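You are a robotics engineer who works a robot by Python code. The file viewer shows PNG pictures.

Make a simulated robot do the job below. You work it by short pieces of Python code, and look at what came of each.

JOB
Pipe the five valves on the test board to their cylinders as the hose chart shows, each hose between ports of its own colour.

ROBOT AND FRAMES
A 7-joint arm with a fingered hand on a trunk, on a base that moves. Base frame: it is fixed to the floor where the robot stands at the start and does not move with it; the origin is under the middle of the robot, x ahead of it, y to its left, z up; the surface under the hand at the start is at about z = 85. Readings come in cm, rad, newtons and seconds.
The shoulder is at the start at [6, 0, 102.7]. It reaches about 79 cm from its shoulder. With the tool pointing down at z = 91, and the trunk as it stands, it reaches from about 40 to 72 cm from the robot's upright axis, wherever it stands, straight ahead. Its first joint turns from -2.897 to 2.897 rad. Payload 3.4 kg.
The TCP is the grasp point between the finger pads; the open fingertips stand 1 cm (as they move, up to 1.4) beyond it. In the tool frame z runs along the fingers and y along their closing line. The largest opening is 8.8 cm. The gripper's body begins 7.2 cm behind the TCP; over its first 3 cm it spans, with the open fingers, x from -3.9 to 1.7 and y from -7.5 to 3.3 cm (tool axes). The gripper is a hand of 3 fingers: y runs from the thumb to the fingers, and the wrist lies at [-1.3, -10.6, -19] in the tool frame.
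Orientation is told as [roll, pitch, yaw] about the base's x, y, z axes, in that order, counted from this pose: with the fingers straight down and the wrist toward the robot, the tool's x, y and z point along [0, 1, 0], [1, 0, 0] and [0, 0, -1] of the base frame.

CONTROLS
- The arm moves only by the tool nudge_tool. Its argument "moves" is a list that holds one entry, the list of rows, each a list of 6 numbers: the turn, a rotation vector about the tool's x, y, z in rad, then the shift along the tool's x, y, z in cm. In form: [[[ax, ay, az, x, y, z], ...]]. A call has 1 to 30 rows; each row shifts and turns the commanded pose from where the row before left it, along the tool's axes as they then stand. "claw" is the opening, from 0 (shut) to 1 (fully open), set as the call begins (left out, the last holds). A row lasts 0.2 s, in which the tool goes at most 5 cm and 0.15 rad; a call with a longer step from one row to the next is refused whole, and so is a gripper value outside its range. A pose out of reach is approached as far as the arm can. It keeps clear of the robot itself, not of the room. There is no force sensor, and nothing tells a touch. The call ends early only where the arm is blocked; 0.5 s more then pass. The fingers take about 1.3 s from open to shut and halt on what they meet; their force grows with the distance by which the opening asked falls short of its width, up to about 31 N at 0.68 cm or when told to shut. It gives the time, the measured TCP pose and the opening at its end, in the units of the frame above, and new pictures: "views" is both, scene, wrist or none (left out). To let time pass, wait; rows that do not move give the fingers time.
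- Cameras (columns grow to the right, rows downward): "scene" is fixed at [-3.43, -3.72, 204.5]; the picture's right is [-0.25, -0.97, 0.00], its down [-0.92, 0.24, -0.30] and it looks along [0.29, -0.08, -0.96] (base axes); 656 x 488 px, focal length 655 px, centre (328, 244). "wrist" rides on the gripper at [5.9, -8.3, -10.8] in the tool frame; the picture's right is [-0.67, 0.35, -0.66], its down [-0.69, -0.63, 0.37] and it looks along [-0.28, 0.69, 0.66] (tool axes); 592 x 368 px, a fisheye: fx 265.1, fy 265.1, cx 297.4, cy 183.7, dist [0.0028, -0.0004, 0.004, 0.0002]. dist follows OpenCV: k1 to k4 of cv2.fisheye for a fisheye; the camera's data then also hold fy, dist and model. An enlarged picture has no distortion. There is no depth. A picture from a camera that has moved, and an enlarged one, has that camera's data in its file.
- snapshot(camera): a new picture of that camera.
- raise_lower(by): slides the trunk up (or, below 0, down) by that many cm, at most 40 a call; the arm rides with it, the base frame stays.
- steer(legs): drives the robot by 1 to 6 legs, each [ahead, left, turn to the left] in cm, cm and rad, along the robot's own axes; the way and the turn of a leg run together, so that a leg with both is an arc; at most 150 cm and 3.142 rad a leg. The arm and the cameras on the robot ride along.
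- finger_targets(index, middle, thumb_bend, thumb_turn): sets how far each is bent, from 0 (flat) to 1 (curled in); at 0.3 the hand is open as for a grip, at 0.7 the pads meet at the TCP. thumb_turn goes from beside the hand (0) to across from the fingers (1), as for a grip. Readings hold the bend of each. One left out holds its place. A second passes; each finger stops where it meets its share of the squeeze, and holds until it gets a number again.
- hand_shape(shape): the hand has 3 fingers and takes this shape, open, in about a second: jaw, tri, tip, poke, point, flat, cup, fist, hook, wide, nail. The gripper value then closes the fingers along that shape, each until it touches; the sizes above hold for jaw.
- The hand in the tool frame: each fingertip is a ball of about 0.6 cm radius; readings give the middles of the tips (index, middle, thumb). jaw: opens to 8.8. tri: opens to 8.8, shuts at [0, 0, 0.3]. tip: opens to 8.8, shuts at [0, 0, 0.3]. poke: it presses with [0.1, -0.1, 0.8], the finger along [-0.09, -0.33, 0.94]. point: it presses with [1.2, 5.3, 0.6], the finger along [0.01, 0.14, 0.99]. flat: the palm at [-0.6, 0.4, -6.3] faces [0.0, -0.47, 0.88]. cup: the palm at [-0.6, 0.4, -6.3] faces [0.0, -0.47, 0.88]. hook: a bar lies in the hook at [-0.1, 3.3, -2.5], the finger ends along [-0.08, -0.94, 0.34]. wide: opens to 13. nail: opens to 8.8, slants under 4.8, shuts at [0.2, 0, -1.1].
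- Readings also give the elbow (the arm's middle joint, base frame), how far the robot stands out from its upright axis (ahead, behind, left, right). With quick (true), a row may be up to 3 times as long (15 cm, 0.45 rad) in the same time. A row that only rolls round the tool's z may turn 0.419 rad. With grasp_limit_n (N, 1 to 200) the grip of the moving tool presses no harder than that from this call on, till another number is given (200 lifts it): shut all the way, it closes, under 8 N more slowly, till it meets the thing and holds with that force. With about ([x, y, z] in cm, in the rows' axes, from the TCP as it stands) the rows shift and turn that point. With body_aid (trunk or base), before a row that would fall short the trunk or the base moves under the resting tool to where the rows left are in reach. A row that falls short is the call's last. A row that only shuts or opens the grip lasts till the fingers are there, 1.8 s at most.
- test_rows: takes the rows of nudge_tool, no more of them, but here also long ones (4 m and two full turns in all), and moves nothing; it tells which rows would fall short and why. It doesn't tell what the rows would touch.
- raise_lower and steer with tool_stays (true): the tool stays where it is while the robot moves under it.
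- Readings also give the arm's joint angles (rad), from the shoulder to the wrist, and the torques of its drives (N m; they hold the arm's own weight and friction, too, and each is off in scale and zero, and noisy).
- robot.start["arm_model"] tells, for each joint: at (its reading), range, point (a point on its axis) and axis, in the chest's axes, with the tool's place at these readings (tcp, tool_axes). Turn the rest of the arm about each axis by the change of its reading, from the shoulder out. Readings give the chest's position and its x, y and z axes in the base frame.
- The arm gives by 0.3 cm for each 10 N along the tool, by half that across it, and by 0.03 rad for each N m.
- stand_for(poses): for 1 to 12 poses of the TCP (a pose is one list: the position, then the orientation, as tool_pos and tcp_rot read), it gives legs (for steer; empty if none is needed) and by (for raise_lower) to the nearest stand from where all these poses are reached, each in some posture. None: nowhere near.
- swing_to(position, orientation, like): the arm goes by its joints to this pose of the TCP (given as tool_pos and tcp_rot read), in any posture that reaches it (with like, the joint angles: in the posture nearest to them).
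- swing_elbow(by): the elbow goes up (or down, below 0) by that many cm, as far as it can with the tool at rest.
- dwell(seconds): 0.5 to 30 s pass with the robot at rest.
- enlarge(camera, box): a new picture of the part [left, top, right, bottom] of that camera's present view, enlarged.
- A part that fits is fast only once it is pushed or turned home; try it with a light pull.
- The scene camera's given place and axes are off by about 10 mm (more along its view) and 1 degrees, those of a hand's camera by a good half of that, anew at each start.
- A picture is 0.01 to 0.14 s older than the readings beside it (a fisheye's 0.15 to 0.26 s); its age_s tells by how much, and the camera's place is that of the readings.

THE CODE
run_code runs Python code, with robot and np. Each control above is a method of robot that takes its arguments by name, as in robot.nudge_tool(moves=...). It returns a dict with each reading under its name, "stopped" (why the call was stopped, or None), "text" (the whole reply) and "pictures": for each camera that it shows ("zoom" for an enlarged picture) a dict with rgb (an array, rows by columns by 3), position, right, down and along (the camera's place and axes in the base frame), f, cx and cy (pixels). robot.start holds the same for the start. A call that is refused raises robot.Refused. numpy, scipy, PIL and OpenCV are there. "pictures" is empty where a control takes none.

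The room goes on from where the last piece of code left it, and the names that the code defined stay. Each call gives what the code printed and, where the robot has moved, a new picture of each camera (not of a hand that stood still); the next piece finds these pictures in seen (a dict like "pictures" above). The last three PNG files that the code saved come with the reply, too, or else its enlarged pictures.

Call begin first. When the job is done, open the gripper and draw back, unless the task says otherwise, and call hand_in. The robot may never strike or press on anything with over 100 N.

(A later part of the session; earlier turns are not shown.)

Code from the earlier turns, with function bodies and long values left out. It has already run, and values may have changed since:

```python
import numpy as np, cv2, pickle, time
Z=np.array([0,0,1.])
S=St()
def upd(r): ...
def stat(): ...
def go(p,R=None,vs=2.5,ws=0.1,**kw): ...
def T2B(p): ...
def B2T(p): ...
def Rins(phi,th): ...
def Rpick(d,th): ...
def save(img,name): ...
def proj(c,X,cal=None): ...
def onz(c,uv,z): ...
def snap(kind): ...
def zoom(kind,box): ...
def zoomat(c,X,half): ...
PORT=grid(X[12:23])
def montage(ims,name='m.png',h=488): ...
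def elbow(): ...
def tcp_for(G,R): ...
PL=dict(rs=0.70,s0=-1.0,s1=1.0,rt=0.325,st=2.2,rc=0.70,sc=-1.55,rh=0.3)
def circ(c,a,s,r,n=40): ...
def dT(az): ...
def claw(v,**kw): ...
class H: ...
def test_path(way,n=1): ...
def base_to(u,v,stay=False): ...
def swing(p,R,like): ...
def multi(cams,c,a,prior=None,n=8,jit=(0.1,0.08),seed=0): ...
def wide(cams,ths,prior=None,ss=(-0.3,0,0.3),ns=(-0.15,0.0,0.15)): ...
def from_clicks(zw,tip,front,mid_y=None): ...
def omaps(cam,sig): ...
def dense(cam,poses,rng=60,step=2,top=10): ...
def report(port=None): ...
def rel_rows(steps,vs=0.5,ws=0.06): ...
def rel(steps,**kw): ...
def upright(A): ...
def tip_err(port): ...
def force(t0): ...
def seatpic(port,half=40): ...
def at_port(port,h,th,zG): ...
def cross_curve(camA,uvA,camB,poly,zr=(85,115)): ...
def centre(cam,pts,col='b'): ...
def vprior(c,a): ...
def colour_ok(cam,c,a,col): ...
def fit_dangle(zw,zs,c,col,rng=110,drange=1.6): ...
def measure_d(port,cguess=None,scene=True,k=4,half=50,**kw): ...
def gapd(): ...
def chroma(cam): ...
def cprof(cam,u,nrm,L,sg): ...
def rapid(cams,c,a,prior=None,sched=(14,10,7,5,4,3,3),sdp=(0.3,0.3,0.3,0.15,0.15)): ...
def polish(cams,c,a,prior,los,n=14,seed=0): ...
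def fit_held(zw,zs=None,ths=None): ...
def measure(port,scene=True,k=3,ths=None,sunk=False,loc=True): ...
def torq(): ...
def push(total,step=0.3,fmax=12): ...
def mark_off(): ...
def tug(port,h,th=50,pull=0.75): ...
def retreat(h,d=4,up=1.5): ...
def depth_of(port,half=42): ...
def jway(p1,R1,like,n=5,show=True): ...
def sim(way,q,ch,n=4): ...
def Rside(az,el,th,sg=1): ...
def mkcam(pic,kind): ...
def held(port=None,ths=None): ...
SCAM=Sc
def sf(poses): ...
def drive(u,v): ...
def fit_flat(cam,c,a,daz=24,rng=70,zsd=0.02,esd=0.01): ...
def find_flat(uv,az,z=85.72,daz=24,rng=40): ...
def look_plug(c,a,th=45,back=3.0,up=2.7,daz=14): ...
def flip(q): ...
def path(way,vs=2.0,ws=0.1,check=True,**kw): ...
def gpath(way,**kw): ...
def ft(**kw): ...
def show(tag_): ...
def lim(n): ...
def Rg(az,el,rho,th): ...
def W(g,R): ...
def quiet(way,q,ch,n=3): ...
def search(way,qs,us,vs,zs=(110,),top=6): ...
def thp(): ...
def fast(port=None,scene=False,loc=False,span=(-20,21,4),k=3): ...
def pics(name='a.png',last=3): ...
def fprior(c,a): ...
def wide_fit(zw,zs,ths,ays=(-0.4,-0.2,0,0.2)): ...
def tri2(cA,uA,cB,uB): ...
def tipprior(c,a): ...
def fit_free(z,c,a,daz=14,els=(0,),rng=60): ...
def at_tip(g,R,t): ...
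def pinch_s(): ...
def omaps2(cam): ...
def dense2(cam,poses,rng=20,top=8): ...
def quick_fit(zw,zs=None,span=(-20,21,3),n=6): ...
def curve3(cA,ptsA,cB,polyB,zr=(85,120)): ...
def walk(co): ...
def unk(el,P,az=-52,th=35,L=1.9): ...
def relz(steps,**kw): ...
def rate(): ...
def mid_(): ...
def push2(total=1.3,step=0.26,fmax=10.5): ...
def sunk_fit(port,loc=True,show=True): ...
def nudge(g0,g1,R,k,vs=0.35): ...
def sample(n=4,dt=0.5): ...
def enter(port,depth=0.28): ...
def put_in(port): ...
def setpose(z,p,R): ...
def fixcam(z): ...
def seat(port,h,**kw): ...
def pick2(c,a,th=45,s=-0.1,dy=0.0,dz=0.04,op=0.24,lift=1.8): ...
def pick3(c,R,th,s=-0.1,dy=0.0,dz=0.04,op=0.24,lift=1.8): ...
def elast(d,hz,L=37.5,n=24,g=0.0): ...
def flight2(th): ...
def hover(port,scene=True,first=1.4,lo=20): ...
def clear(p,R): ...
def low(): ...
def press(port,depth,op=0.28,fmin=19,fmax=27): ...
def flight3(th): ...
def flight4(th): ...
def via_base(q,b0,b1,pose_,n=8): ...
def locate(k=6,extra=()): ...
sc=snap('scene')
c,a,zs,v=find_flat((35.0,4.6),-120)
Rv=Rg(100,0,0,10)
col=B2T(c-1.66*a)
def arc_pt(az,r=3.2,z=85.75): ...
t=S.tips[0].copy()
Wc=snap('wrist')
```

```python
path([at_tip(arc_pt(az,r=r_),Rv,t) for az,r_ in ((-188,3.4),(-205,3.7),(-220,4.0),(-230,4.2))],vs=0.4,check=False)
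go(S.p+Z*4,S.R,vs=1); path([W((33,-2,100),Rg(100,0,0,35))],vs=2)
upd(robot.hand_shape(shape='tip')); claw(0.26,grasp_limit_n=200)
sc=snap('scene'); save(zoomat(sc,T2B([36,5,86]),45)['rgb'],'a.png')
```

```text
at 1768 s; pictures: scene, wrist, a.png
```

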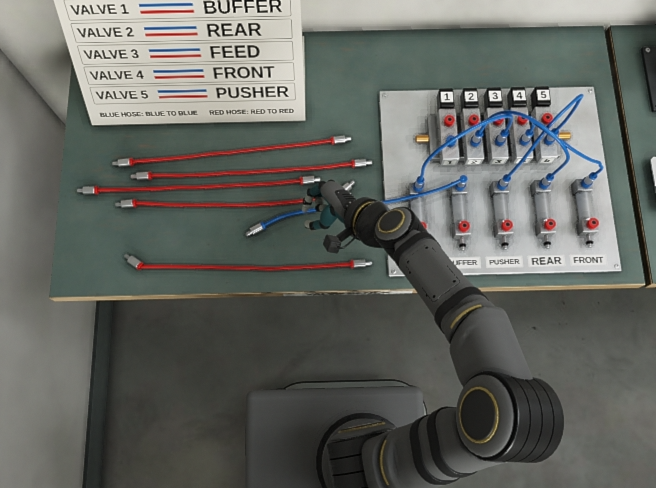

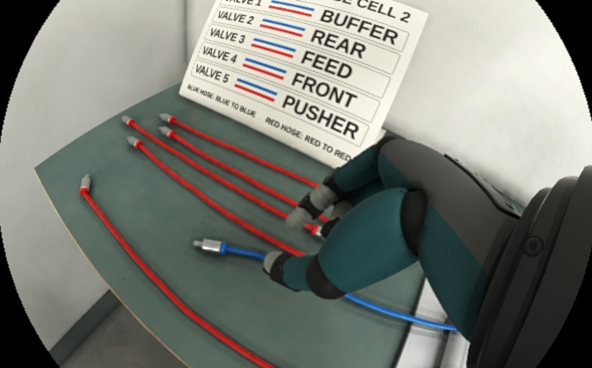

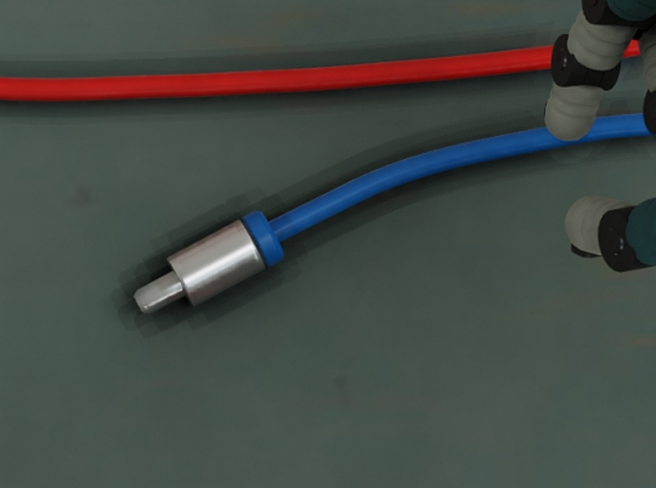

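```python
stat(); H.col='b'; c,a,zs,v=find_flat((35.3,8),122)
th=46
def flight5(th):
    return [W((36.5,4,92),Rg(112,-12,0,th)),W((40,-3,98),Rg(98,-45,0,th)),W((47,-11,101),Rg(78,-70,0,th)),W((53,-21,101),Rg(55,-85,0,th)),W((50.6,-28.2,97.6),Rins(-138,th))]
way=[W(B2T(c+Z*2.7-3*a),Rpick(a,th)),W(B2T(c),Rpick(a,th))]+flight5(th)+[W((50.1,-28.7,93.3),Rins(-138,th))]
print([round(clear(*w),1) for w in way])
q=sim([(S.p,S.R)]+way,S.q,(S.cp,S.cR))
out=search(way,[[0.6,0.5,0.2,1.7,0.8,1.2,-1.4]],(-14,-10,-6),(-20,-15,-10,-5,0),zs=(110,))
```

```text
t 1768.3 p [ 31.97  -8.91 100.44] rpy [0.61, 0.004, -0.035] w 2.37 q [ 1.405  0.552  1.36   2.224  0.541  0.344 -0.654] chest [-13.86  -7.3  110.02] base [-14.17, -7.41, -0.21]
plug [35.612  7.977 85.72 ] az 117.7 score 0.83
[9, 9, 9, 9, 9, np.float64(8.9), 9, 9]
[ 33.121  -2.118 100.44 ] q [ 1.412  0.541  1.365  2.225  0.554  0.351 -0.662] err 0.00 elbow [ -0.471 -23.378 132.001] wrist [ 24.798 -15.665 115.314]
[37.11   5.124 88.579] q [ 0.817  1.146  0.934  1.773  0.368  0.462 -0.849] err 0.00 elbow [ 12.815 -26.106 118.919] wrist [ 34.483 -12.666 100.854]
[35.716  7.781 85.879] q [ 0.782  1.226  0.932  1.81   0.374  0.351 -0.901] err 0.00 elbow [ 13.804 -25.896 116.92 ] wrist [ 33.089 -10.009  98.154]
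[36.569  3.829 92.201] q [ 0.862  0.848  0.981  1.984  0.423  0.274 -0.778] err 0.00 elbow [  9.683 -24.021 125.837] wrist [ 31.118 -10.953 107.23 ]
[40.006 -3.044 98.269] q [ 0.008  0.255  0.13   2.01   0.006  0.234 -0.033] err 0.00 elbow [  3.877  -9.706 134.387] wrist [ 29.743  -6.103 117.227]
[ 47.015 -10.928 101.263] q [-0.518  0.555 -0.451  1.557 -0.569  0.646  0.639] err 0.00 elbow [  8.957  -3.29  130.557] wrist [ 38.024  -2.311 119.123]
[ 53.08  -20.886 101.235] q [-0.185  1.236 -0.471  0.444 -0.451  1.313  0.516] err 0.02 elbow [ 19.463  -6.913 115.712] wrist [ 50.676  -5.839 116.787]
[ 50.718 -28.094  97.822] q [-0.07   1.348 -0.514  0.386 -0.449  1.41   0.588] err 1.68 elbow [ 20.119  -9.956 112.897] wrist [ 51.296 -12.016 112.312]
[ 50.218 -28.594  93.522] q [-0.06   1.421 -0.508  0.386 -0.458  1.363  0.645] err 1.50 elbow [ 20.257 -10.181 110.977] wrist [ 51.288 -12.503 108.108]
margin 0.47 base (-10,-15,110) posture 0 elbow z 113 [ 0.35  0.84  0.47  1.87  1.31  0.62 -1.43] [-0.31  1.36 -0.85  0.66 -0.14  1.3   0.66]
margin 0.45 base (-10,-10,110) posture 0 elbow z 114 [ 0.42  0.82  0.4   1.87  1.22  0.73 -1.42] [-0.19  1.33 -0.73  0.66 -0.27  1.23  0.65]
margin 0.43 base (-10,-5,110) posture 0 elbow z 113 [ 0.49  0.82  0.34  1.84  1.14  0.83 -1.4 ] [-0.06  1.36 -0.68  0.58 -0.32  1.2   0.6 ]
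margin 0.38 base (-10,-20,110) posture 0 elbow z 112 [ 0.27  0.87  0.53  1.84  1.39  0.52 -1.45] [-0.39  1.42 -0.96  0.57 -0.01  1.41  0.67]
margin 0.36 base (-6,-20,110) posture 0 elbow z 116 [ 0.32  0.81  0.58  2.02  1.57  0.5  -1.65] [-0.61  1.26 -0.97  1.06 -0.05  1.19  0.7 ]
margin 0.32 base (-6,0,110) posture 0 elbow z 119 [ 0.6   0.75  0.28  1.96  1.1   0.92 -1.5 ] [ 0.05  1.11 -0.38  0.98 -0.73  1.02  0.75]
at 1768 s; pictures: 2815_zoom.png
```

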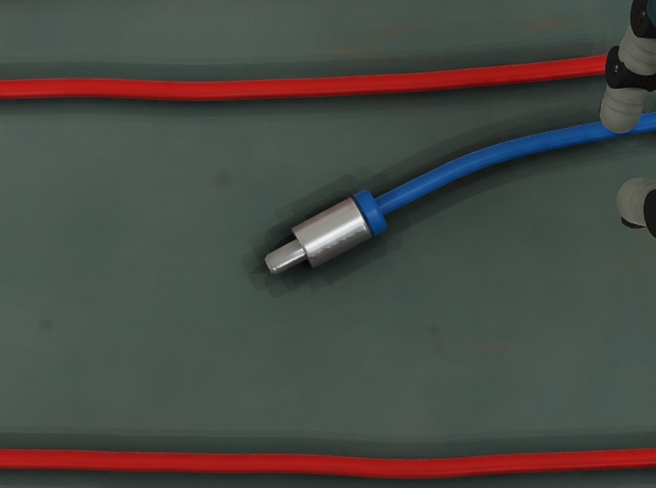

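```python
path([(tcp_for(c+Z*8-2*a,Rpick(a,th)),Rpick(a,th))],vs=2.0)
base_to(-8,-8,stay=True); upd(robot.swing_elbow(by=6)); stat()
c1,a1,v=look_plug(c,a,th); fl=flight5(th); H.shots=[]
print(test_path([W(B2T(c1+Z*1.8),Rpick(a1,th))]+fl+[W((50.1,-28.7,93.3),Rins(-138,th))]))
if v>0.6 and pick2(c1,a1,th):
    path(fl[:2],vs=2.0,ws=0.12); print('gap %.2f'%gapd())
    fast(span=(-32,21,4)); pinch_s(); pics(last=1)
    save(zoomat(SCAM,T2B([40,-10,97]),80)['rgb'],'b.png')
```

```text
t 1773.2 p [37.06 -1.7  93.8 ] rpy [0.805, -0.002, 0.277] w 2.24 q [ 0.642  0.658  0.602  2.016  1.091  0.71  -1.29 ] chest [ -9.44  -6.26 110.17] base [-9.9, -6.23, -0.208]
wrist fit [35.811  7.966 85.725] az 118.2 score 0.76 shift [ 0.199 -0.011  0.005]
True
pick err [ 0.1  -0.08  0.13] tip gaps 2.48 2.22 2.24 mid [0.04 0.1  0.43]
gap 2.07
t1783 score 0.75/0.00 th 36.6 ay 0.01 c [ 0.162 -0.005  0.075] dtip 0.00 axis [-0.105  0.809 -0.578]
pinch at s 0.18, plug outward by -0.20, gap 2.07
at 1784 s; pictures: scene, wrist, a.png, b.png
```

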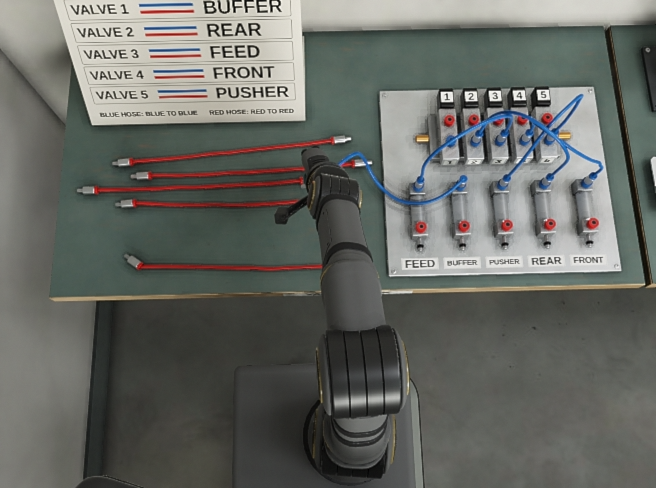

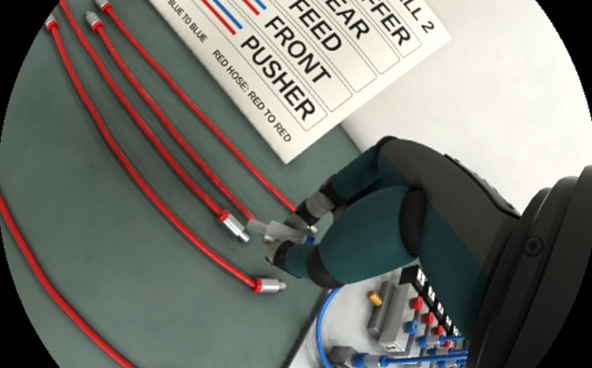

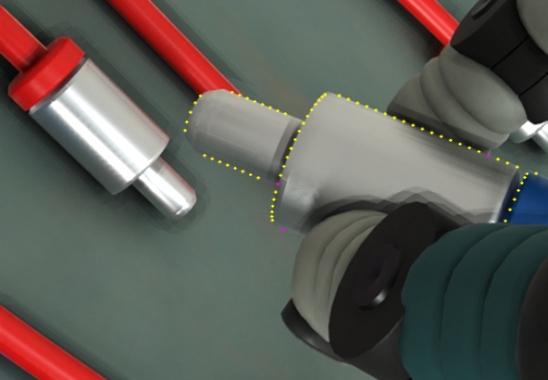

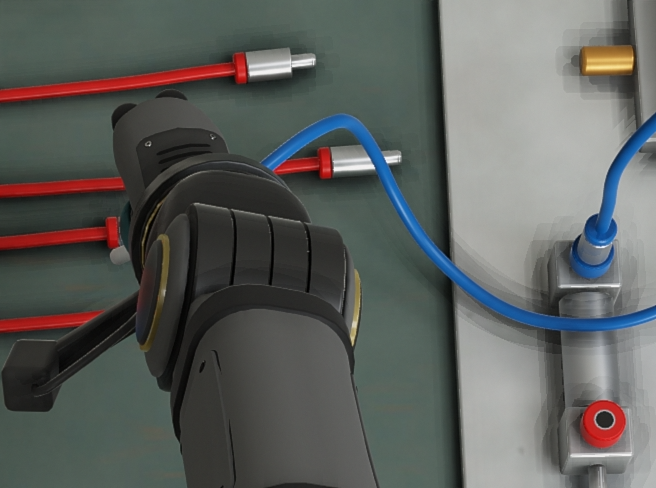

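```python
wayC=[W((48,-6,100),Rg(80,-62,45,46)),W((55,-12,101),Rg(50,-80,85,48)),W((57,-19,101),Rins(-50,48)),W((55,-25,100.5),Rins(-88,48)),W((52.5,-27.5,99),Rins(-118,46)),W((50.4,-28.5,97),Rins(-138,46)),W((50.1,-28.7,93.2),Rins(-138,46))]
q=sim(wayC,S.q,(S.cp,S.cR)); print(test_path(wayC),[round(clear(*w),1) for w in wayC]); fast(span=(-32,9,4))
```

```text
[ 47.889  -5.986 100.249] q [ 0.916  0.41   0.972  2.169  0.096 -0.304 -0.906] err 0.00 elbow [  7.739 -16.018 133.287] wrist [ 30.962  -8.862 113.642]
[ 54.868 -11.924 101.226] q [ 0.732  0.552  0.728  1.857 -0.064 -0.165 -1.191] err 0.00 elbow [ 11.386 -16.999 131.007] wrist [ 37.485 -12.974 114.299]
[ 56.903 -18.884 101.227] q [ 0.476  0.567  0.361  1.626 -0.004  0.057 -1.215] err 0.00 elbow [ 13.48  -14.694 130.415] wrist [ 41.228 -16.682 116.181]
[ 54.995 -24.849 100.727] q [-0.539  0.87  -0.965  1.502  0.335  0.26  -0.501] err 0.00 elbow [ 17.716   0.311 125.478] wrist [ 43.998 -13.468 115.684]
[ 52.575 -27.36   99.222] q [-0.558  1.272 -1.286  1.195  0.371  0.768  0.061] err 0.00 elbow [ 21.204   2.408 116.908] wrist [ 48.983 -11.553 113.762]
[ 50.518 -28.394  97.222] q [-0.383  1.4   -1.298  0.877  0.324  1.153  0.372] err 0.00 elbow [ 23.28   -1.54  113.693] wrist [ 52.549 -12.314 111.763]
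[ 50.218 -28.594  93.422] q [-0.383  1.438 -1.23   0.906  0.28   1.092  0.439] err 0.00 elbow [ 23.388  -1.418 112.476] wrist [ 52.25  -12.514 107.963]
True [9, 9, 9, 9, 9, 9, 9]
t1783 score 0.74/0.00 th 22.3 ay -0.07 c [ 0.18  -0.001  0.114] dtip -0.00 axis [-0.2    0.913 -0.356]
at 1787 s; pictures: scene, wrist, 2840_zoom.png
```

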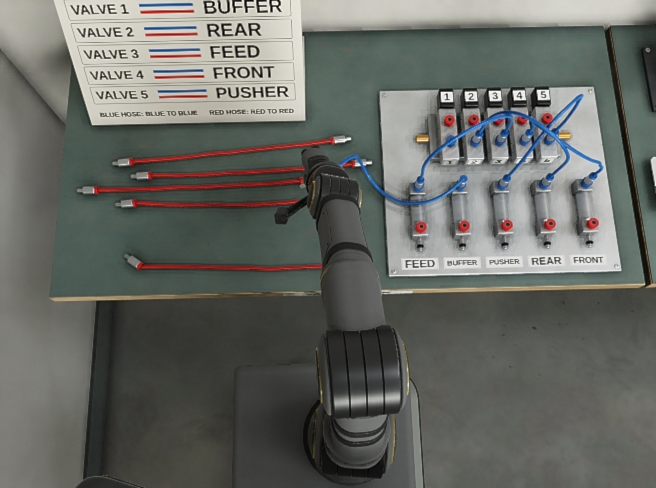

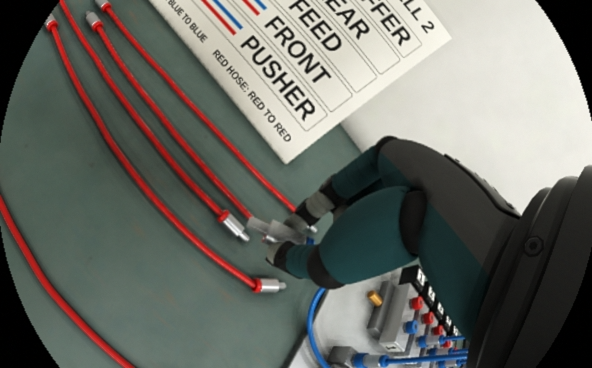

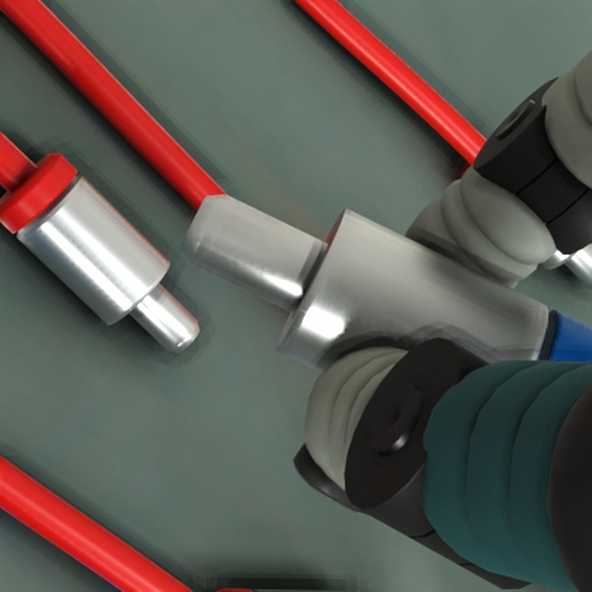

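```python
path([W((48,-6,100),Rg(80,-55,55,46)),W((56,-12,101),Rg(55,-78,100,50)),W((57.5,-18,101),Rins(-40,52))],vs=2.6,ws=0.15,check=False); print('gap %.2f'%gapd(),S.q)
fast(span=(-20,33,4)); pinch_s(); pics(last=1)
```

```text
gap 2.04 [ 0.764  0.707  0.723  1.52  -0.094  0.241 -1.389]
t1794 score 0.33/0.00 th 13.0 ay 0.29 c [-0.028 -0.021 -0.46 ] dtip 0.00 axis [-0.277  0.606 -0.745]
pinch at s 0.37, plug outward by -0.69, gap 2.04
at 1794 s; pictures: scene, wrist, a.png
```

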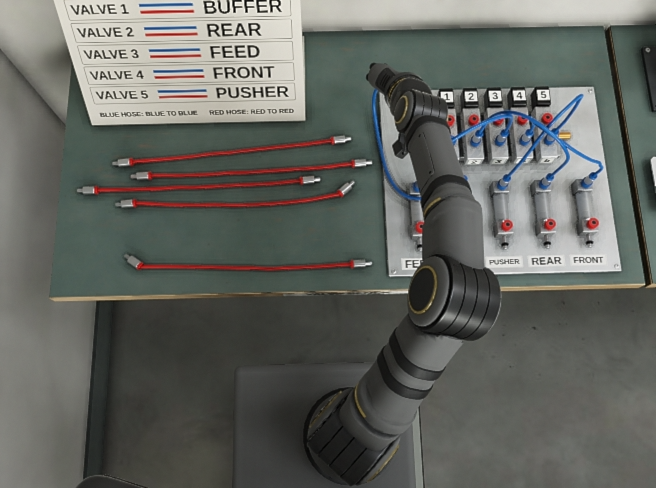

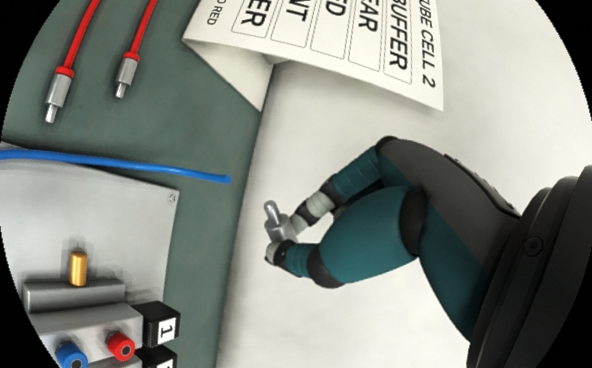

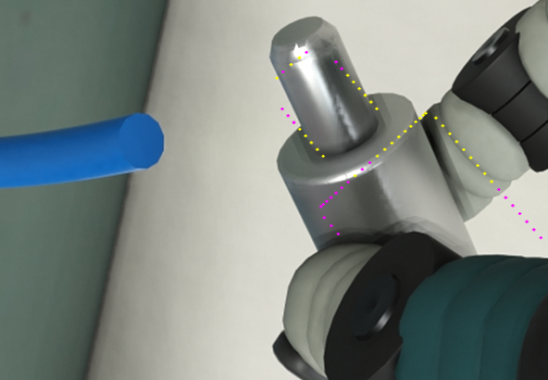

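```python
upd(robot.dwell(seconds=0.5)); print('gap %.2f'%gapd())
Wc=snap('wrist'); save(zoom('wrist',[180,130,380,330])['rgb'],'a.png')
save(zoomat(SCAM,T2B([52,-18,97]),80)['rgb'],'b.png')
```

```text
gap 0.74
at 1796 s; pictures: scene, wrist, a.png, b.png
```

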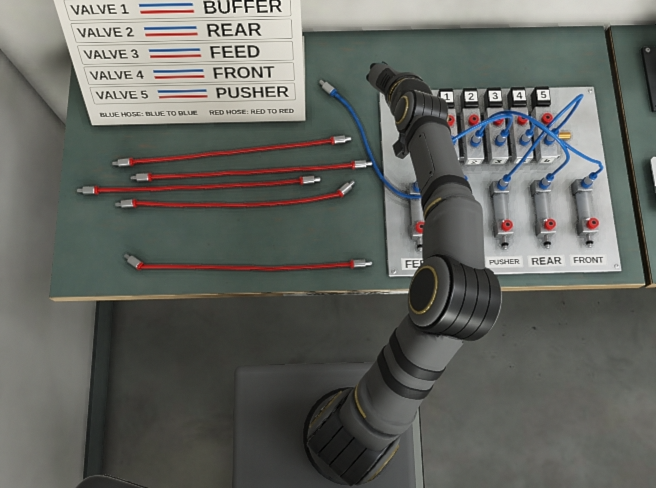

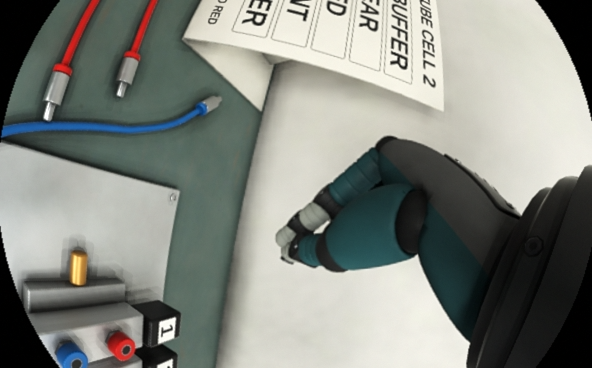

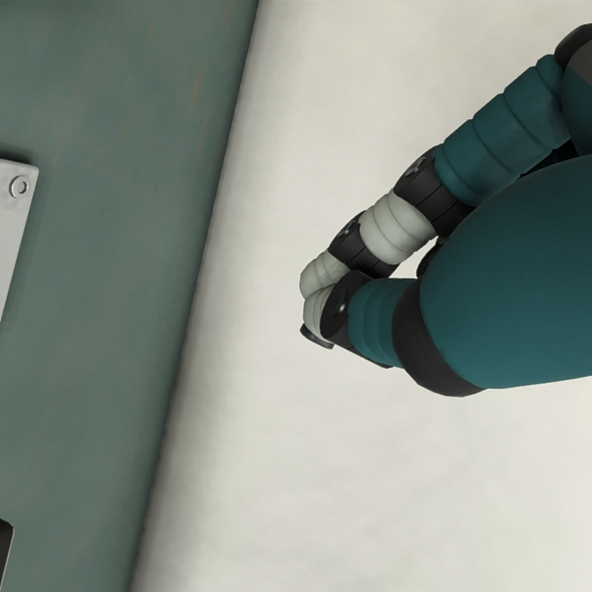

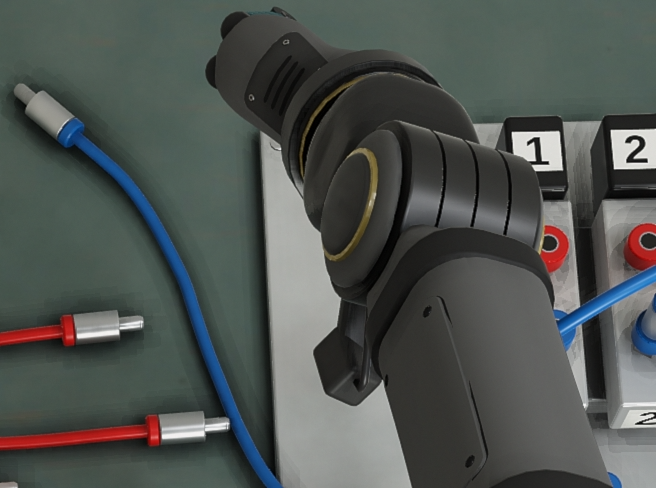

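```python
claw(0.26,grasp_limit_n=200); H.col='b'
z=zoomat(SCAM,T2B([52,-18,97]),80); print(B2T(onz(z,(48,112),85.72)))
g=B2T(onz(z,(48,112),85.72)); c,a,zs,v=find_flat(g[:2],42)
th=52
def flight6(th):
    return [W((63,-8,93),Rg(40,-10,48,th)),W((61,-11,99),Rg(36,-32,98,th)),W((59,-15,101),Rg(28,-62,120,th)),W((57,-20,101),Rins(-42,th)),W((55,-25,100.5),Rins(-85,th)),W((52.5,-27.5,99),Rins(-113,th)),W((50.4,-28.5,97),Rins(-132,th))]
way=[W(B2T(c+Z*2.7-3*a),Rpick(a,th)),W(B2T(c),Rpick(a,th))]+flight6(th)+[W((50.1,-28.7,93.2),Rins(-132,th))]
print([round(clear(*w),1) for w in way])
q=sim([(S.p,S.R)]+way,S.q,(S.cp,S.cR))
out=search(way,[S.q,[0,0.8,0,1.6,0,-0.5,0],[0,0.8,0,1.6,-1,-0.5,1],[0,0.8,0,1.6,1,0.5,-1]],(-8,-4,0),(-30,-20,-10,0,8),zs=(110,),top=10)
```

```text
[65.104 -6.107 85.72 ]
plug [64.896 -6.238 85.72 ] az 45.3 score 0.64
[np.float64(5.9), np.float64(3.7), np.float64(4.7), np.float64(7.6), 9, 9, 9, 9, 9, 9]
[ 57.405 -18.058 101.26 ] q [ 0.769  0.708  0.729  1.523 -0.107  0.239 -1.38 ] err 0.00 elbow [ 13.28  -19.65  128.274] wrist [ 42.43  -19.296 117.021]
[62.62  -8.54  88.555] q [ 0.788  1.412  1.067  1.453  0.457 -0.473 -0.396] err 0.00 elbow [ 18.554 -24.463 112.647] wrist [ 44.019 -12.282  99.245]
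[64.729 -6.407 85.855] q [ 0.646  1.481  1.013  1.284  0.425 -0.447 -0.341] err 0.00 elbow [ 20.699 -21.562 110.67 ] wrist [ 46.129 -10.149  96.545]
[62.769 -8.064 93.13 ] q [ 0.629  1.355  0.883  1.559 -0.154 -1.086 -0.367] err 0.00 elbow [ 20.614 -21.273 113.594] wrist [41.137 -6.595 95.158]
[ 60.751 -11.016  99.11 ] q [ 0.643  1.081  0.586  1.654 -0.657 -1.128 -0.588] err 0.00 elbow [ 18.717 -21.243 119.878] wrist [ 39.462 -15.221  97.298]
[ 58.794 -14.977 101.178] q [ 0.681  0.736  0.475  1.702 -1.062 -0.647 -0.391] err 0.00 elbow [ 14.452 -19.367 127.413] wrist [ 39.093 -20.966 108.263]
[ 56.9   -19.91  101.237] q [ 0.338  0.58   0.081  1.535 -2.135 -0.353  0.938] err 0.00 elbow [ 14.384 -13.578 130.07 ] wrist [ 41.871 -20.624 116.982]
[ 54.988 -24.866 100.737] q [-0.576  0.928 -1.102  1.514 -2.154 -0.351  2.068] err 0.01 elbow [ 18.072   1.131 124.53 ] wrist [ 43.51  -15.136 116.482]
[ 52.553 -27.376  99.237] q [-0.622  1.47  -1.606  1.323 -2.065 -0.817  2.759] err 0.01 elbow [ 21.194   4.127 112.891] wrist [ 46.982 -13.397 114.98 ]
[ 50.49  -28.4    97.237] q [-0.455  1.79  -1.996  1.128 -1.84  -1.239  3.002] err 2.15 elbow [ 22.616   0.332 105.871] wrist [ 49.781 -13.377 112.988]
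[ 50.19  -28.6    93.437] q [-0.469  1.873 -1.976  1.155 -1.793 -1.2    3.002] err 2.85 elbow [ 22.1     0.432 103.707] wrist [ 49.486 -13.582 109.195]
margin 0.67 base (-8,-30,110) posture 0 elbow z 112 [ 0.02  1.22  0.63  1.25  0.78 -0.63 -0.01] [-0.68  1.21 -0.81  0.95 -0.14  1.26  0.83]
margin 0.67 base (-8,-20,110) posture 0 elbow z 112 [ 0.42  1.28  0.88  1.42  0.54 -0.62 -0.12] [-0.12  0.96  0.    1.14 -0.98  1.23  1.07]
margin 0.63 base (-4,-30,110) posture 1 elbow z 117 [-0.21  1.01  0.26  1.49  0.76 -0.58  0.41] [-0.77  1.03 -0.72  1.27 -0.31  1.15  0.95]
margin 0.63 base (-4,-30,110) posture 0 elbow z 114 [ 0.16  1.2   0.79  1.49  0.65 -0.79  0.03] [-0.97  1.31 -1.21  1.26  0.27  1.15  0.64]
margin 0.58 base (-4,-20,110) posture 0 elbow z 113 [ 0.55  1.27  0.97  1.65  0.45 -0.74 -0.1 ] [-0.6   0.94 -0.7   1.42 -0.43  0.95  0.91]
margin 0.56 base (-8,-30,110) posture 1 elbow z 114 [-0.25  1.11  0.18  1.25  0.89 -0.45  0.29] [-0.37  1.07 -0.12  0.95 -0.79  1.38  1.07]
margin 0.46 base (0,-10,110) posture 0 elbow z 111 [ 1.01  1.41  1.14  1.88  0.31 -0.7  -0.33] [ 0.41  0.71  0.42  1.67 -1.39  1.14  1.27]
margin 0.45 base (0,-10,110) posture 1 elbow z 122 [ 0.42  0.86  0.41  1.88  0.   -0.58  0.78] [-0.34  0.75 -0.55  1.67 -0.78  0.76  1.03]
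margin 0.45 base (0,-30,110) posture 2 elbow z 119 [-0.53  0.9  -0.11  1.69  0.69 -0.53  0.81] [-0.75  0.84 -0.53  1.51 -0.54  1.13  1.14]
margin 0.45 base (0,-30,110) posture 1 elbow z 119 [-0.18  0.92  0.31  1.69  0.7  -0.68  0.5 ] [-1.1   1.17 -1.14  1.51  0.13  1.05  0.72]
at 1799 s; pictures: scene, wrist, 2852_zoom.png, 2853_zoom.png
```

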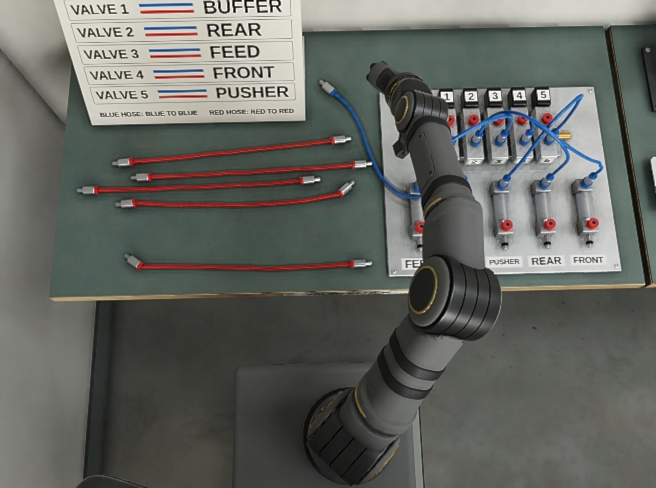

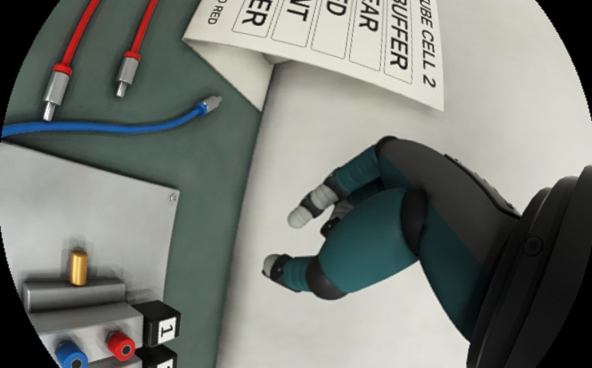

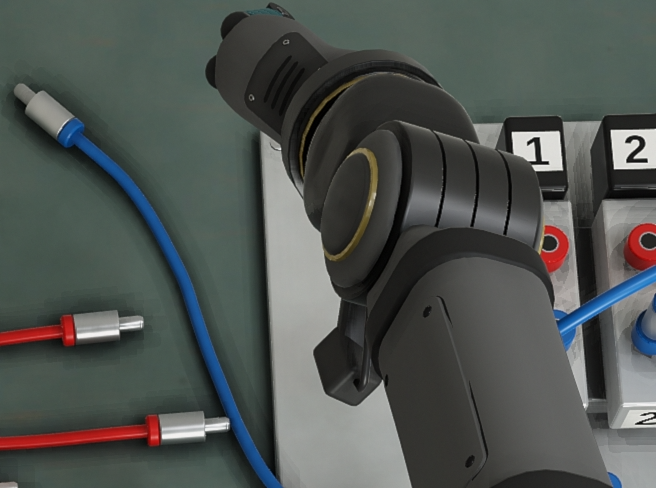

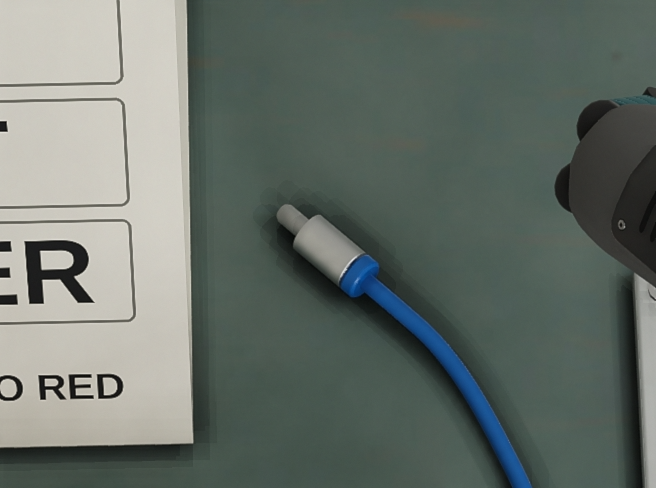

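```python
path([(tcp_for(c+Z*12-5*a,Rpick(a,th)),Rpick(a,th))],vs=2.0); stat()
base_to(-6,-30,stay=True); stat(); print(elbow())
q=sim([(S.p,S.R)]+way,S.q,(S.cp,S.cR)); print(test_path(way))
```

```text
t 1804.4 p [ 58.01 -22.28  97.78] rpy [0.908, 0.001, -0.987] w 2.08 q [ 0.815  1.026  0.979  1.59   0.742 -0.353 -0.356] chest [ -9.43  -6.27 110.15] base [-9.9, -6.23, -0.208]
t 1809.2 p [ 57.93 -22.37  97.74] rpy [0.906, 0.001, -0.985] w 2.08 q [ 0.346  1.093  1.047  1.55   0.848 -0.805 -0.291] chest [-11.95 -27.81 109.87] base [-12.19, -27.83, -0.215]
[ 23.324 -35.029 120.51 ]
[61.3   -9.929 97.74 ] q [ 0.343  1.076  1.032  1.56   0.852 -0.795 -0.276] err 0.00 elbow [ 23.461 -35.059 120.691] wrist [ 42.738 -13.72  108.459]
[62.62  -8.54  88.555] q [ 0.206  1.306  0.907  1.384  0.639 -0.785 -0.128] err 0.00 elbow [ 25.803 -32.46  114.644] wrist [ 44.027 -12.283  99.238]
[64.729 -6.407 85.855] q [ 0.064  1.415  0.847  1.146  0.67  -0.718 -0.153] err 0.00 elbow [ 26.307 -28.972 111.672] wrist [ 46.137 -10.15   96.538]
[62.769 -8.064 93.13 ] q [-0.139  1.253  0.563  1.323  0.45  -1.265 -0.314] err 0.00 elbow [ 25.283 -24.5   115.262] wrist [41.145 -6.595 95.153]
[ 60.751 -11.016  99.11 ] q [-0.191  0.963  0.203  1.657  0.062 -1.287 -0.648] err 0.00 elbow [ 22.881 -24.755 122.001] wrist [ 39.47  -15.221  97.293]
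[ 58.794 -14.977 101.178] q [-0.153  0.586  0.085  1.853 -0.208 -0.672 -0.748] err 0.00 elbow [ 17.145 -26.908 129.687] wrist [ 39.1   -20.965 108.256]
[ 56.9   -19.91  101.237] q [-0.328  0.481 -0.133  1.683 -0.02   0.092 -0.814] err 0.00 elbow [ 14.563 -25.398 131.392] wrist [ 41.874 -20.628 116.971]
[ 54.988 -24.866 100.737] q [-1.067  0.927 -1.117  1.519  0.155  0.506 -0.002] err 0.00 elbow [ 13.395 -12.265 124.304] wrist [ 43.512 -15.144 116.475]
[ 52.553 -27.376  99.237] q [-0.995  1.154 -1.214  1.286  0.197  0.946  0.375] err 0.00 elbow [ 16.119 -11.19  119.334] wrist [ 46.985 -13.403 114.976]
[ 50.49  -28.4    97.237] q [-0.875  1.257 -1.197  1.095  0.209  1.249  0.615] err 0.00 elbow [ 18.761 -12.563 116.722] wrist [ 49.776 -13.375 112.977]
[ 50.19  -28.6    93.437] q [-0.874  1.296 -1.137  1.131  0.193  1.184  0.676] err 0.00 elbow [ 18.91  -12.302 115.553] wrist [ 49.477 -13.576 109.177]
True
at 1809 s; pictures: scene, wrist
```

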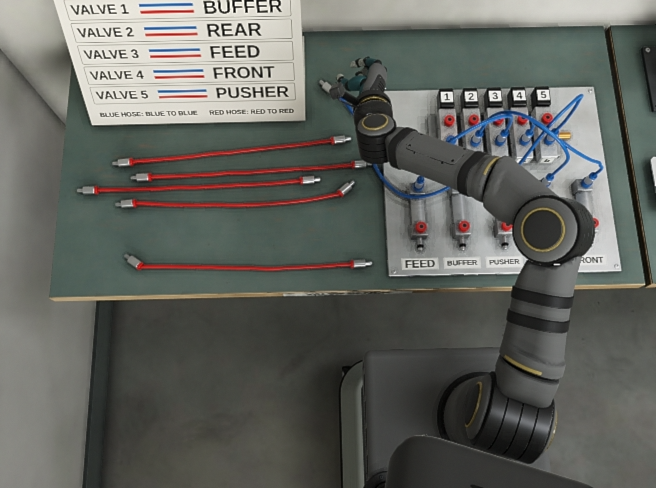

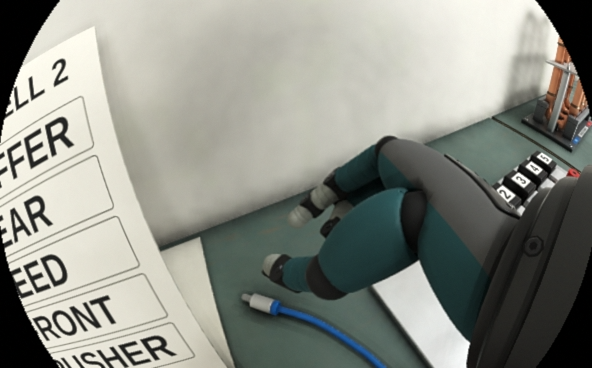

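```python
c1,a1,v=look_plug(c,a,th); save(H.look,'b.png'); H.shots=[]; fl=flight6(th)
ok=test_path([W(B2T(c1+Z*1.8),Rpick(a1,th))]+fl)
if ok and v>0.6 and pick2(c1,a1,th,s=-0.15):
    path(fl[:4],vs=2.6,ws=0.15,check=False); print('gap %.2f'%gapd(),S.q)
    fast(span=(-28,17,4)); pinch_s(); pics(last=1)
```

```text
wrist fit [64.971 -6.368 85.724] az 45.6 score 0.73 shift [ 0.074 -0.13   0.004]
pick err [-0.08  0.12  0.  ] tip gaps 2.23 2.20 2.13 mid [ 0.12  -0.17   0.385]
gap 2.11 [-0.356  0.492 -0.169  1.677  0.112  0.091 -0.932]
t1822 score 0.79/0.00 th 52.8 ay 0.00 c [-0.039 -0.16   0.126] dtip 0.00 axis [ 0.011 -0.006 -1.   ]
pinch at s 0.25, plug outward by -0.05, gap 2.11
at 1822 s; pictures: scene, wrist, b.png, a.png
```

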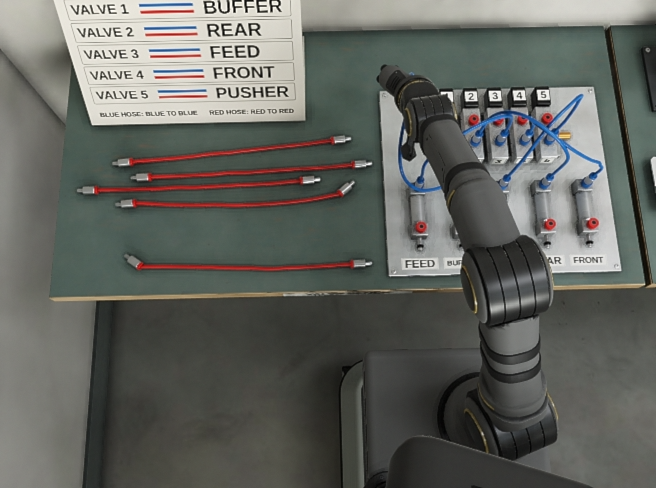

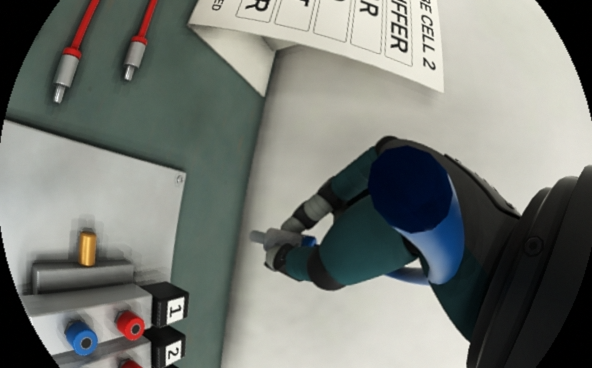

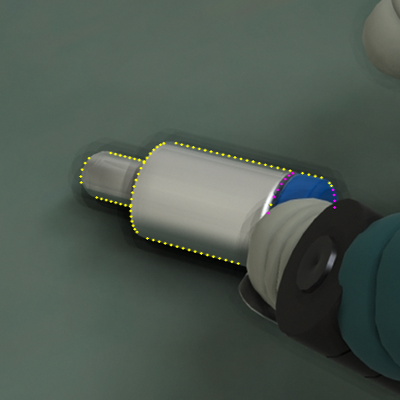

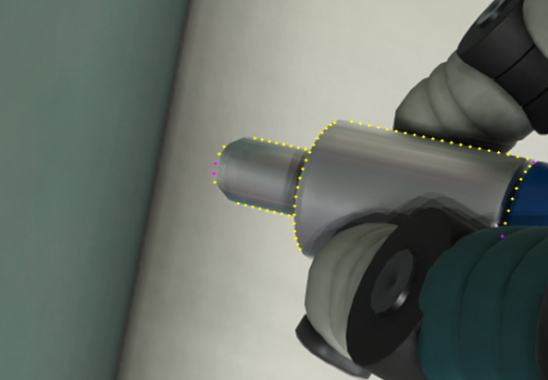

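```python
fl=flight6(thp()); path(fl[4:],vs=2.0,ws=0.13); print('gap %.2f'%gapd(),S.q)
fast('v1b',scene=False,loc=True,span=(-16,17,4),k=5); pinch_s(); ok=False
if H.v>0.45 and 32<thp()<70: ok=hover('v1b',scene=True)
print(ok)
if ok:
    BUSY={'v1b'}; d=put_in('v1b'); print('depth',d)
pics(last=2)
```

```text
gap 2.09 [-0.897  1.316 -1.295  1.103  0.328  1.246  0.562]
  pnp n 4 worst 0.29 true-read [0.05 0.19 0.03]
t1826 score 0.73/0.00 th 58.9 ay -0.03 c [-0.019 -0.171  0.137] dtip -0.00 axis [-0.082 -0.068 -0.994] tip-port [0.101 0.278 2.891]
   hole shift None gap 2.09
pinch at s 0.20, plug outward by -0.04, gap 2.09
  pnp n 4 worst 0.32 true-read [-0.11  0.11  0.12]
t1826 score 0.74/0.57 th 58.0 ay -0.05 c [-0.035 -0.136  0.19 ] dtip 0.00 axis [-0.014  0.031 -0.999] tip-port [-0.135  0.085  1.422]
   hole shift [0.147 0.031] gap 2.09
  pnp n 3 worst 0.04 true-read [0.05 0.13 0.3 ]
t1827 score 0.79/0.63 th 58.7 ay -0.04 c [-0.041 -0.132  0.193] dtip 0.04 axis [-0.01   0.016 -1.   ] tip-port [ 0.023 -0.107  0.632]
   hole shift [0.184 0.378] gap 2.09
True
creep 0.9 deg/s allowed for
entered, force [-1.5  0.  -1.5]
push 0.32/3/0.06 0.40/4/0.13 0.44/9/0.13 0.45/12/0.15
  pnp n 2 worst 0.02 true-read [-0.07 -0.03 -0.02]
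sunk: score 0.65 depth 0.60 tilt [-0.06  0.08 -1.  ] tip [-0.01  0.05 -0.6 ] pinch-port [0.04 0.03 1.32]
pinch at s 0.33, plug outward by 0.05, gap 2.06
depth 0.6027314497933247
at 1832 s; pictures: scene, wrist, a.png
```

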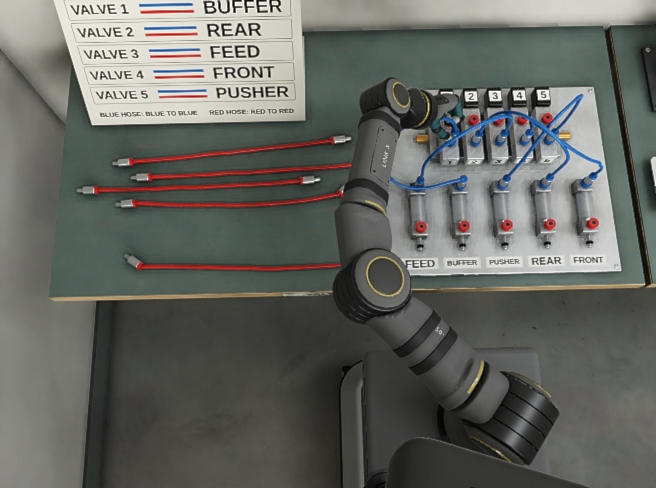

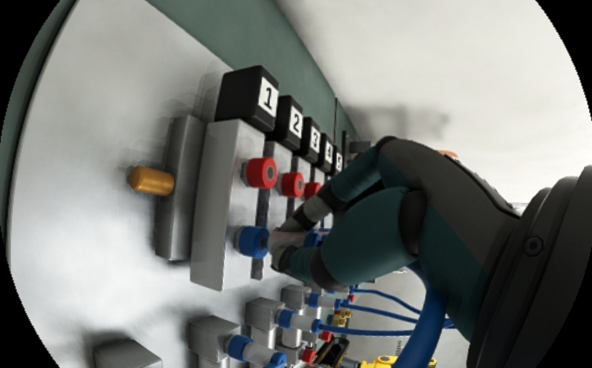

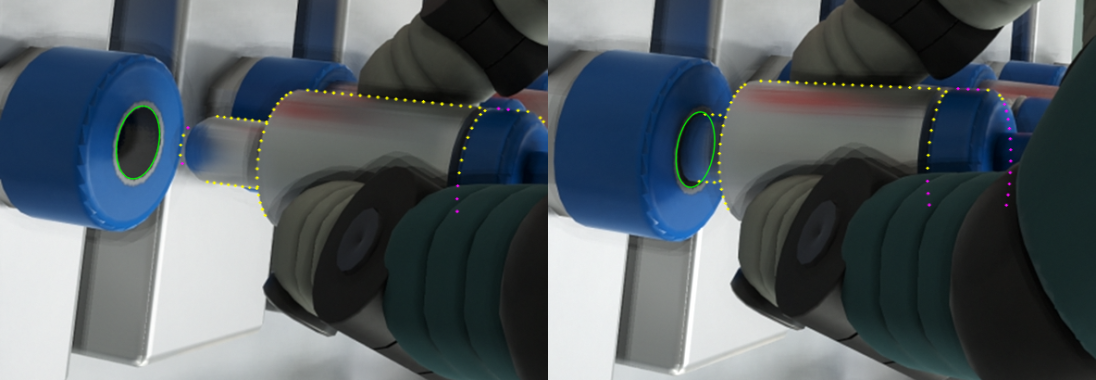

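```python
def push3(port,grip=28,total=1.3,step=0.22,fmax=21):
    claw(0,grasp_limit_n=grip); print('grip: gap %.2f'%gapd(),'mid',mid_(),'F',np.round(force(H.t0),1))
    if gapd()<1.6: return
    push2(total=total,step=step,fmax=fmax); print('gap %.2f'%gapd(),mid_()); sunk_fit(port); return -tip_err(port)[2]
d=push3('v1b'); pics(last=1)
```

```text
grip: gap 1.94 mid [-0.175 -0.11   0.315] F [ -1.5  -1.  -11. ]
push 0.02/14/0.06 0.30/16/0.06 0.36/16/0.15 1.01/13/0.24 1.28/12/0.42 1.37/13/0.59
gap 2.88 [-0.425 -1.31  -0.61 ]
  pnp n 2 worst 0.03 true-read [-0.01  0.14 -0.02]
sunk: score 0.16 depth -0.31 tilt [ 0.08 -0.62 -0.78] tip [-0.14  0.34  0.31] pinch-port [-0.85  1.3   0.84]
pinch at s 1.19, plug outward by -0.04, gap 2.88
at 1839 s; pictures: scene, wrist, a.png
```

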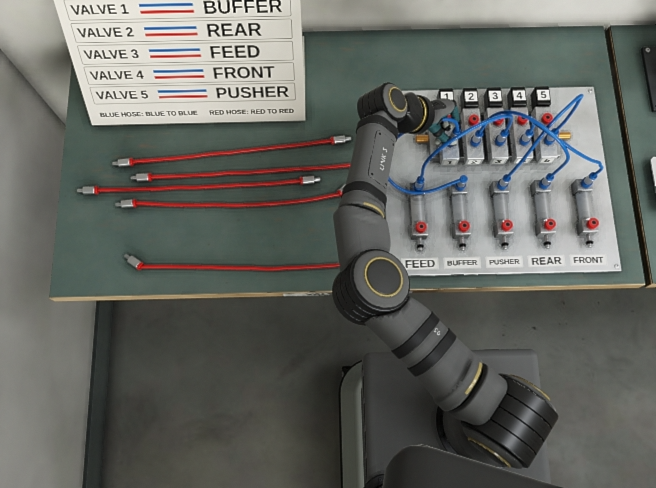

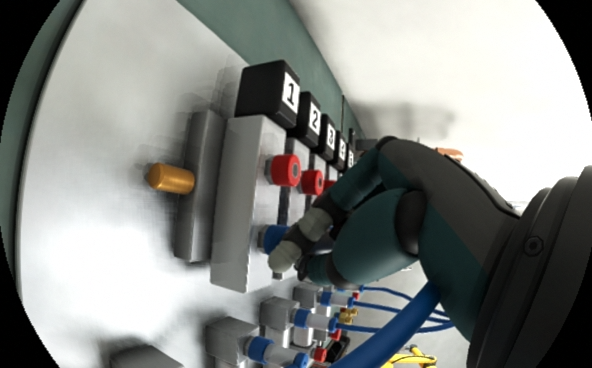

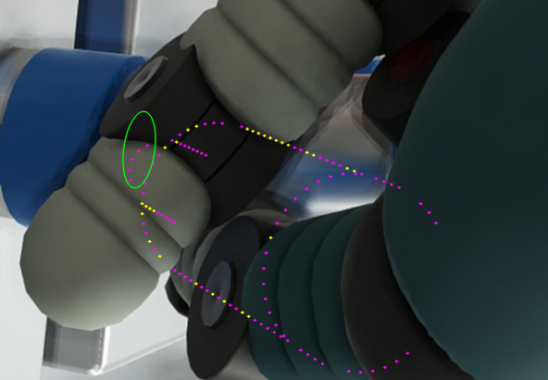

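```python
print(S.tips,S.r['bend'],np.round(force(H.t0),1)); print('tips rel port',[np.round(B2T(S.p+H.good[0]+S.R@t-PORT['v1b']),2) for t in S.tips])
save(zoomat(SCAM,PORT['v1b']+Z*2,30)['rgb'],'a.png')
```

```text
[[ 0.6  -2.17 -1.14]
 [-0.69 -0.19 -5.03]
 [-1.45 -0.45 -0.08]] [0.81, 1.0, 0.42, 1.0] [ 23.4 -16.5 -13.3]
tips rel port [array([-0.72,  2.73,  0.74]), array([1.32, 2.14, 4.77]), array([-0.99, -0.13,  0.94])]
at 1841 s; pictures: a.png
```

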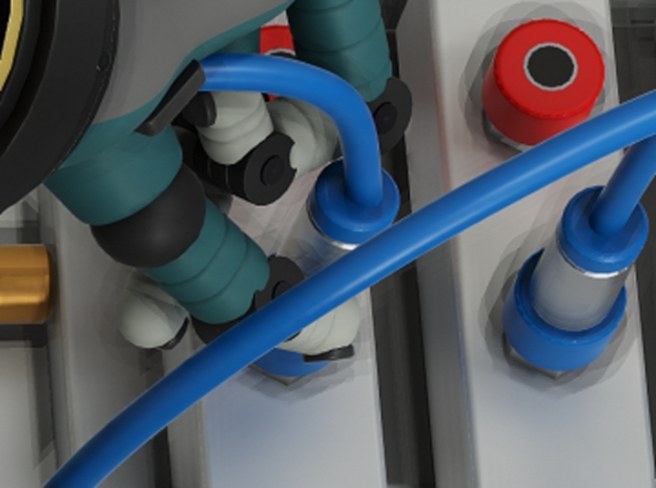

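```python
z=zoomat(SCAM,PORT['v1b']+Z*2,20); im=z['rgb'].copy()
for port in ('v1b','v2b'):
    for d,colr in ((1.2,(0,255,0)),(0.6,(255,255,0))):
        top=PL['st']-PL['sc']-d
        cv2.polylines(im,[np.round((proj(z,circ(PORT[port]+Z*(top-0.1),Z,0,0.72))-0.5)*16).astype(np.int32)],True,colr,1,cv2.LINE_AA,4)
save(im,'a.png')
z=zoomat(SCAM,(PORT['v1b']+PORT['v2b'])/2+Z*2,26); im=z['rgb'].copy()
for port in ('v1b','v2b'):
    for d,colr in ((1.2,(0,255,0)),(0.6,(255,255,0))):
        top=PL['st']-PL['sc']-d
        cv2.polylines(im,[np.round((proj(z,circ(PORT[port]+Z*(top-0.1),Z,0,0.72))-0.5)*16).astype(np.int32)],True,colr,1,cv2.LINE_AA,4)
save(im,'a.png')
```

```text
at 1843 s; pictures: a.png
```

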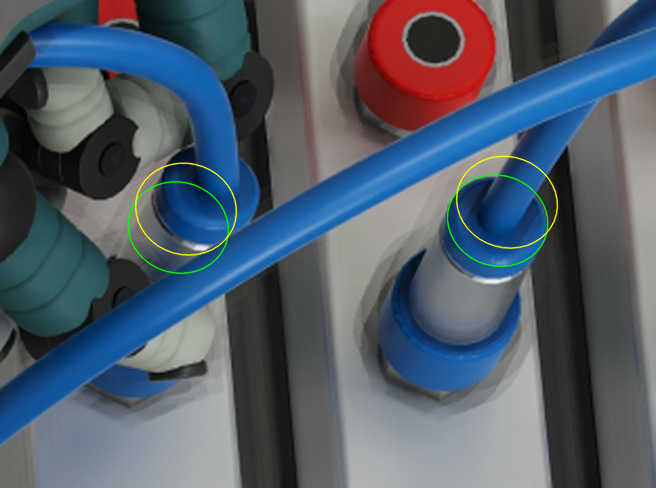

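```python
upd(robot.finger_targets(index=0.8,thumb_bend=0.3)); print(S.tips,np.round(force(H.t0),1))
go(S.p+dT(50)*1.5+Z*0.5,S.R,vs=0.4); im1=zoomat(SCAM,PORT['v1b']+Z*2,40)['rgb']
go(S.p+dT(45)*4+Z*0.8,S.R,vs=0.6); im2=zoomat(SCAM,PORT['v1b']+Z*2,40)['rgb']
montage([im1,im2],'a.png',450)
```

```text
[[ 0.42 -0.6  -1.22]
 [-0.69 -0.19 -5.03]
 [-2.12 -2.53  0.11]] [-0.8 -0.5  0.1]
at 1849 s; pictures: scene, wrist, a.png
```

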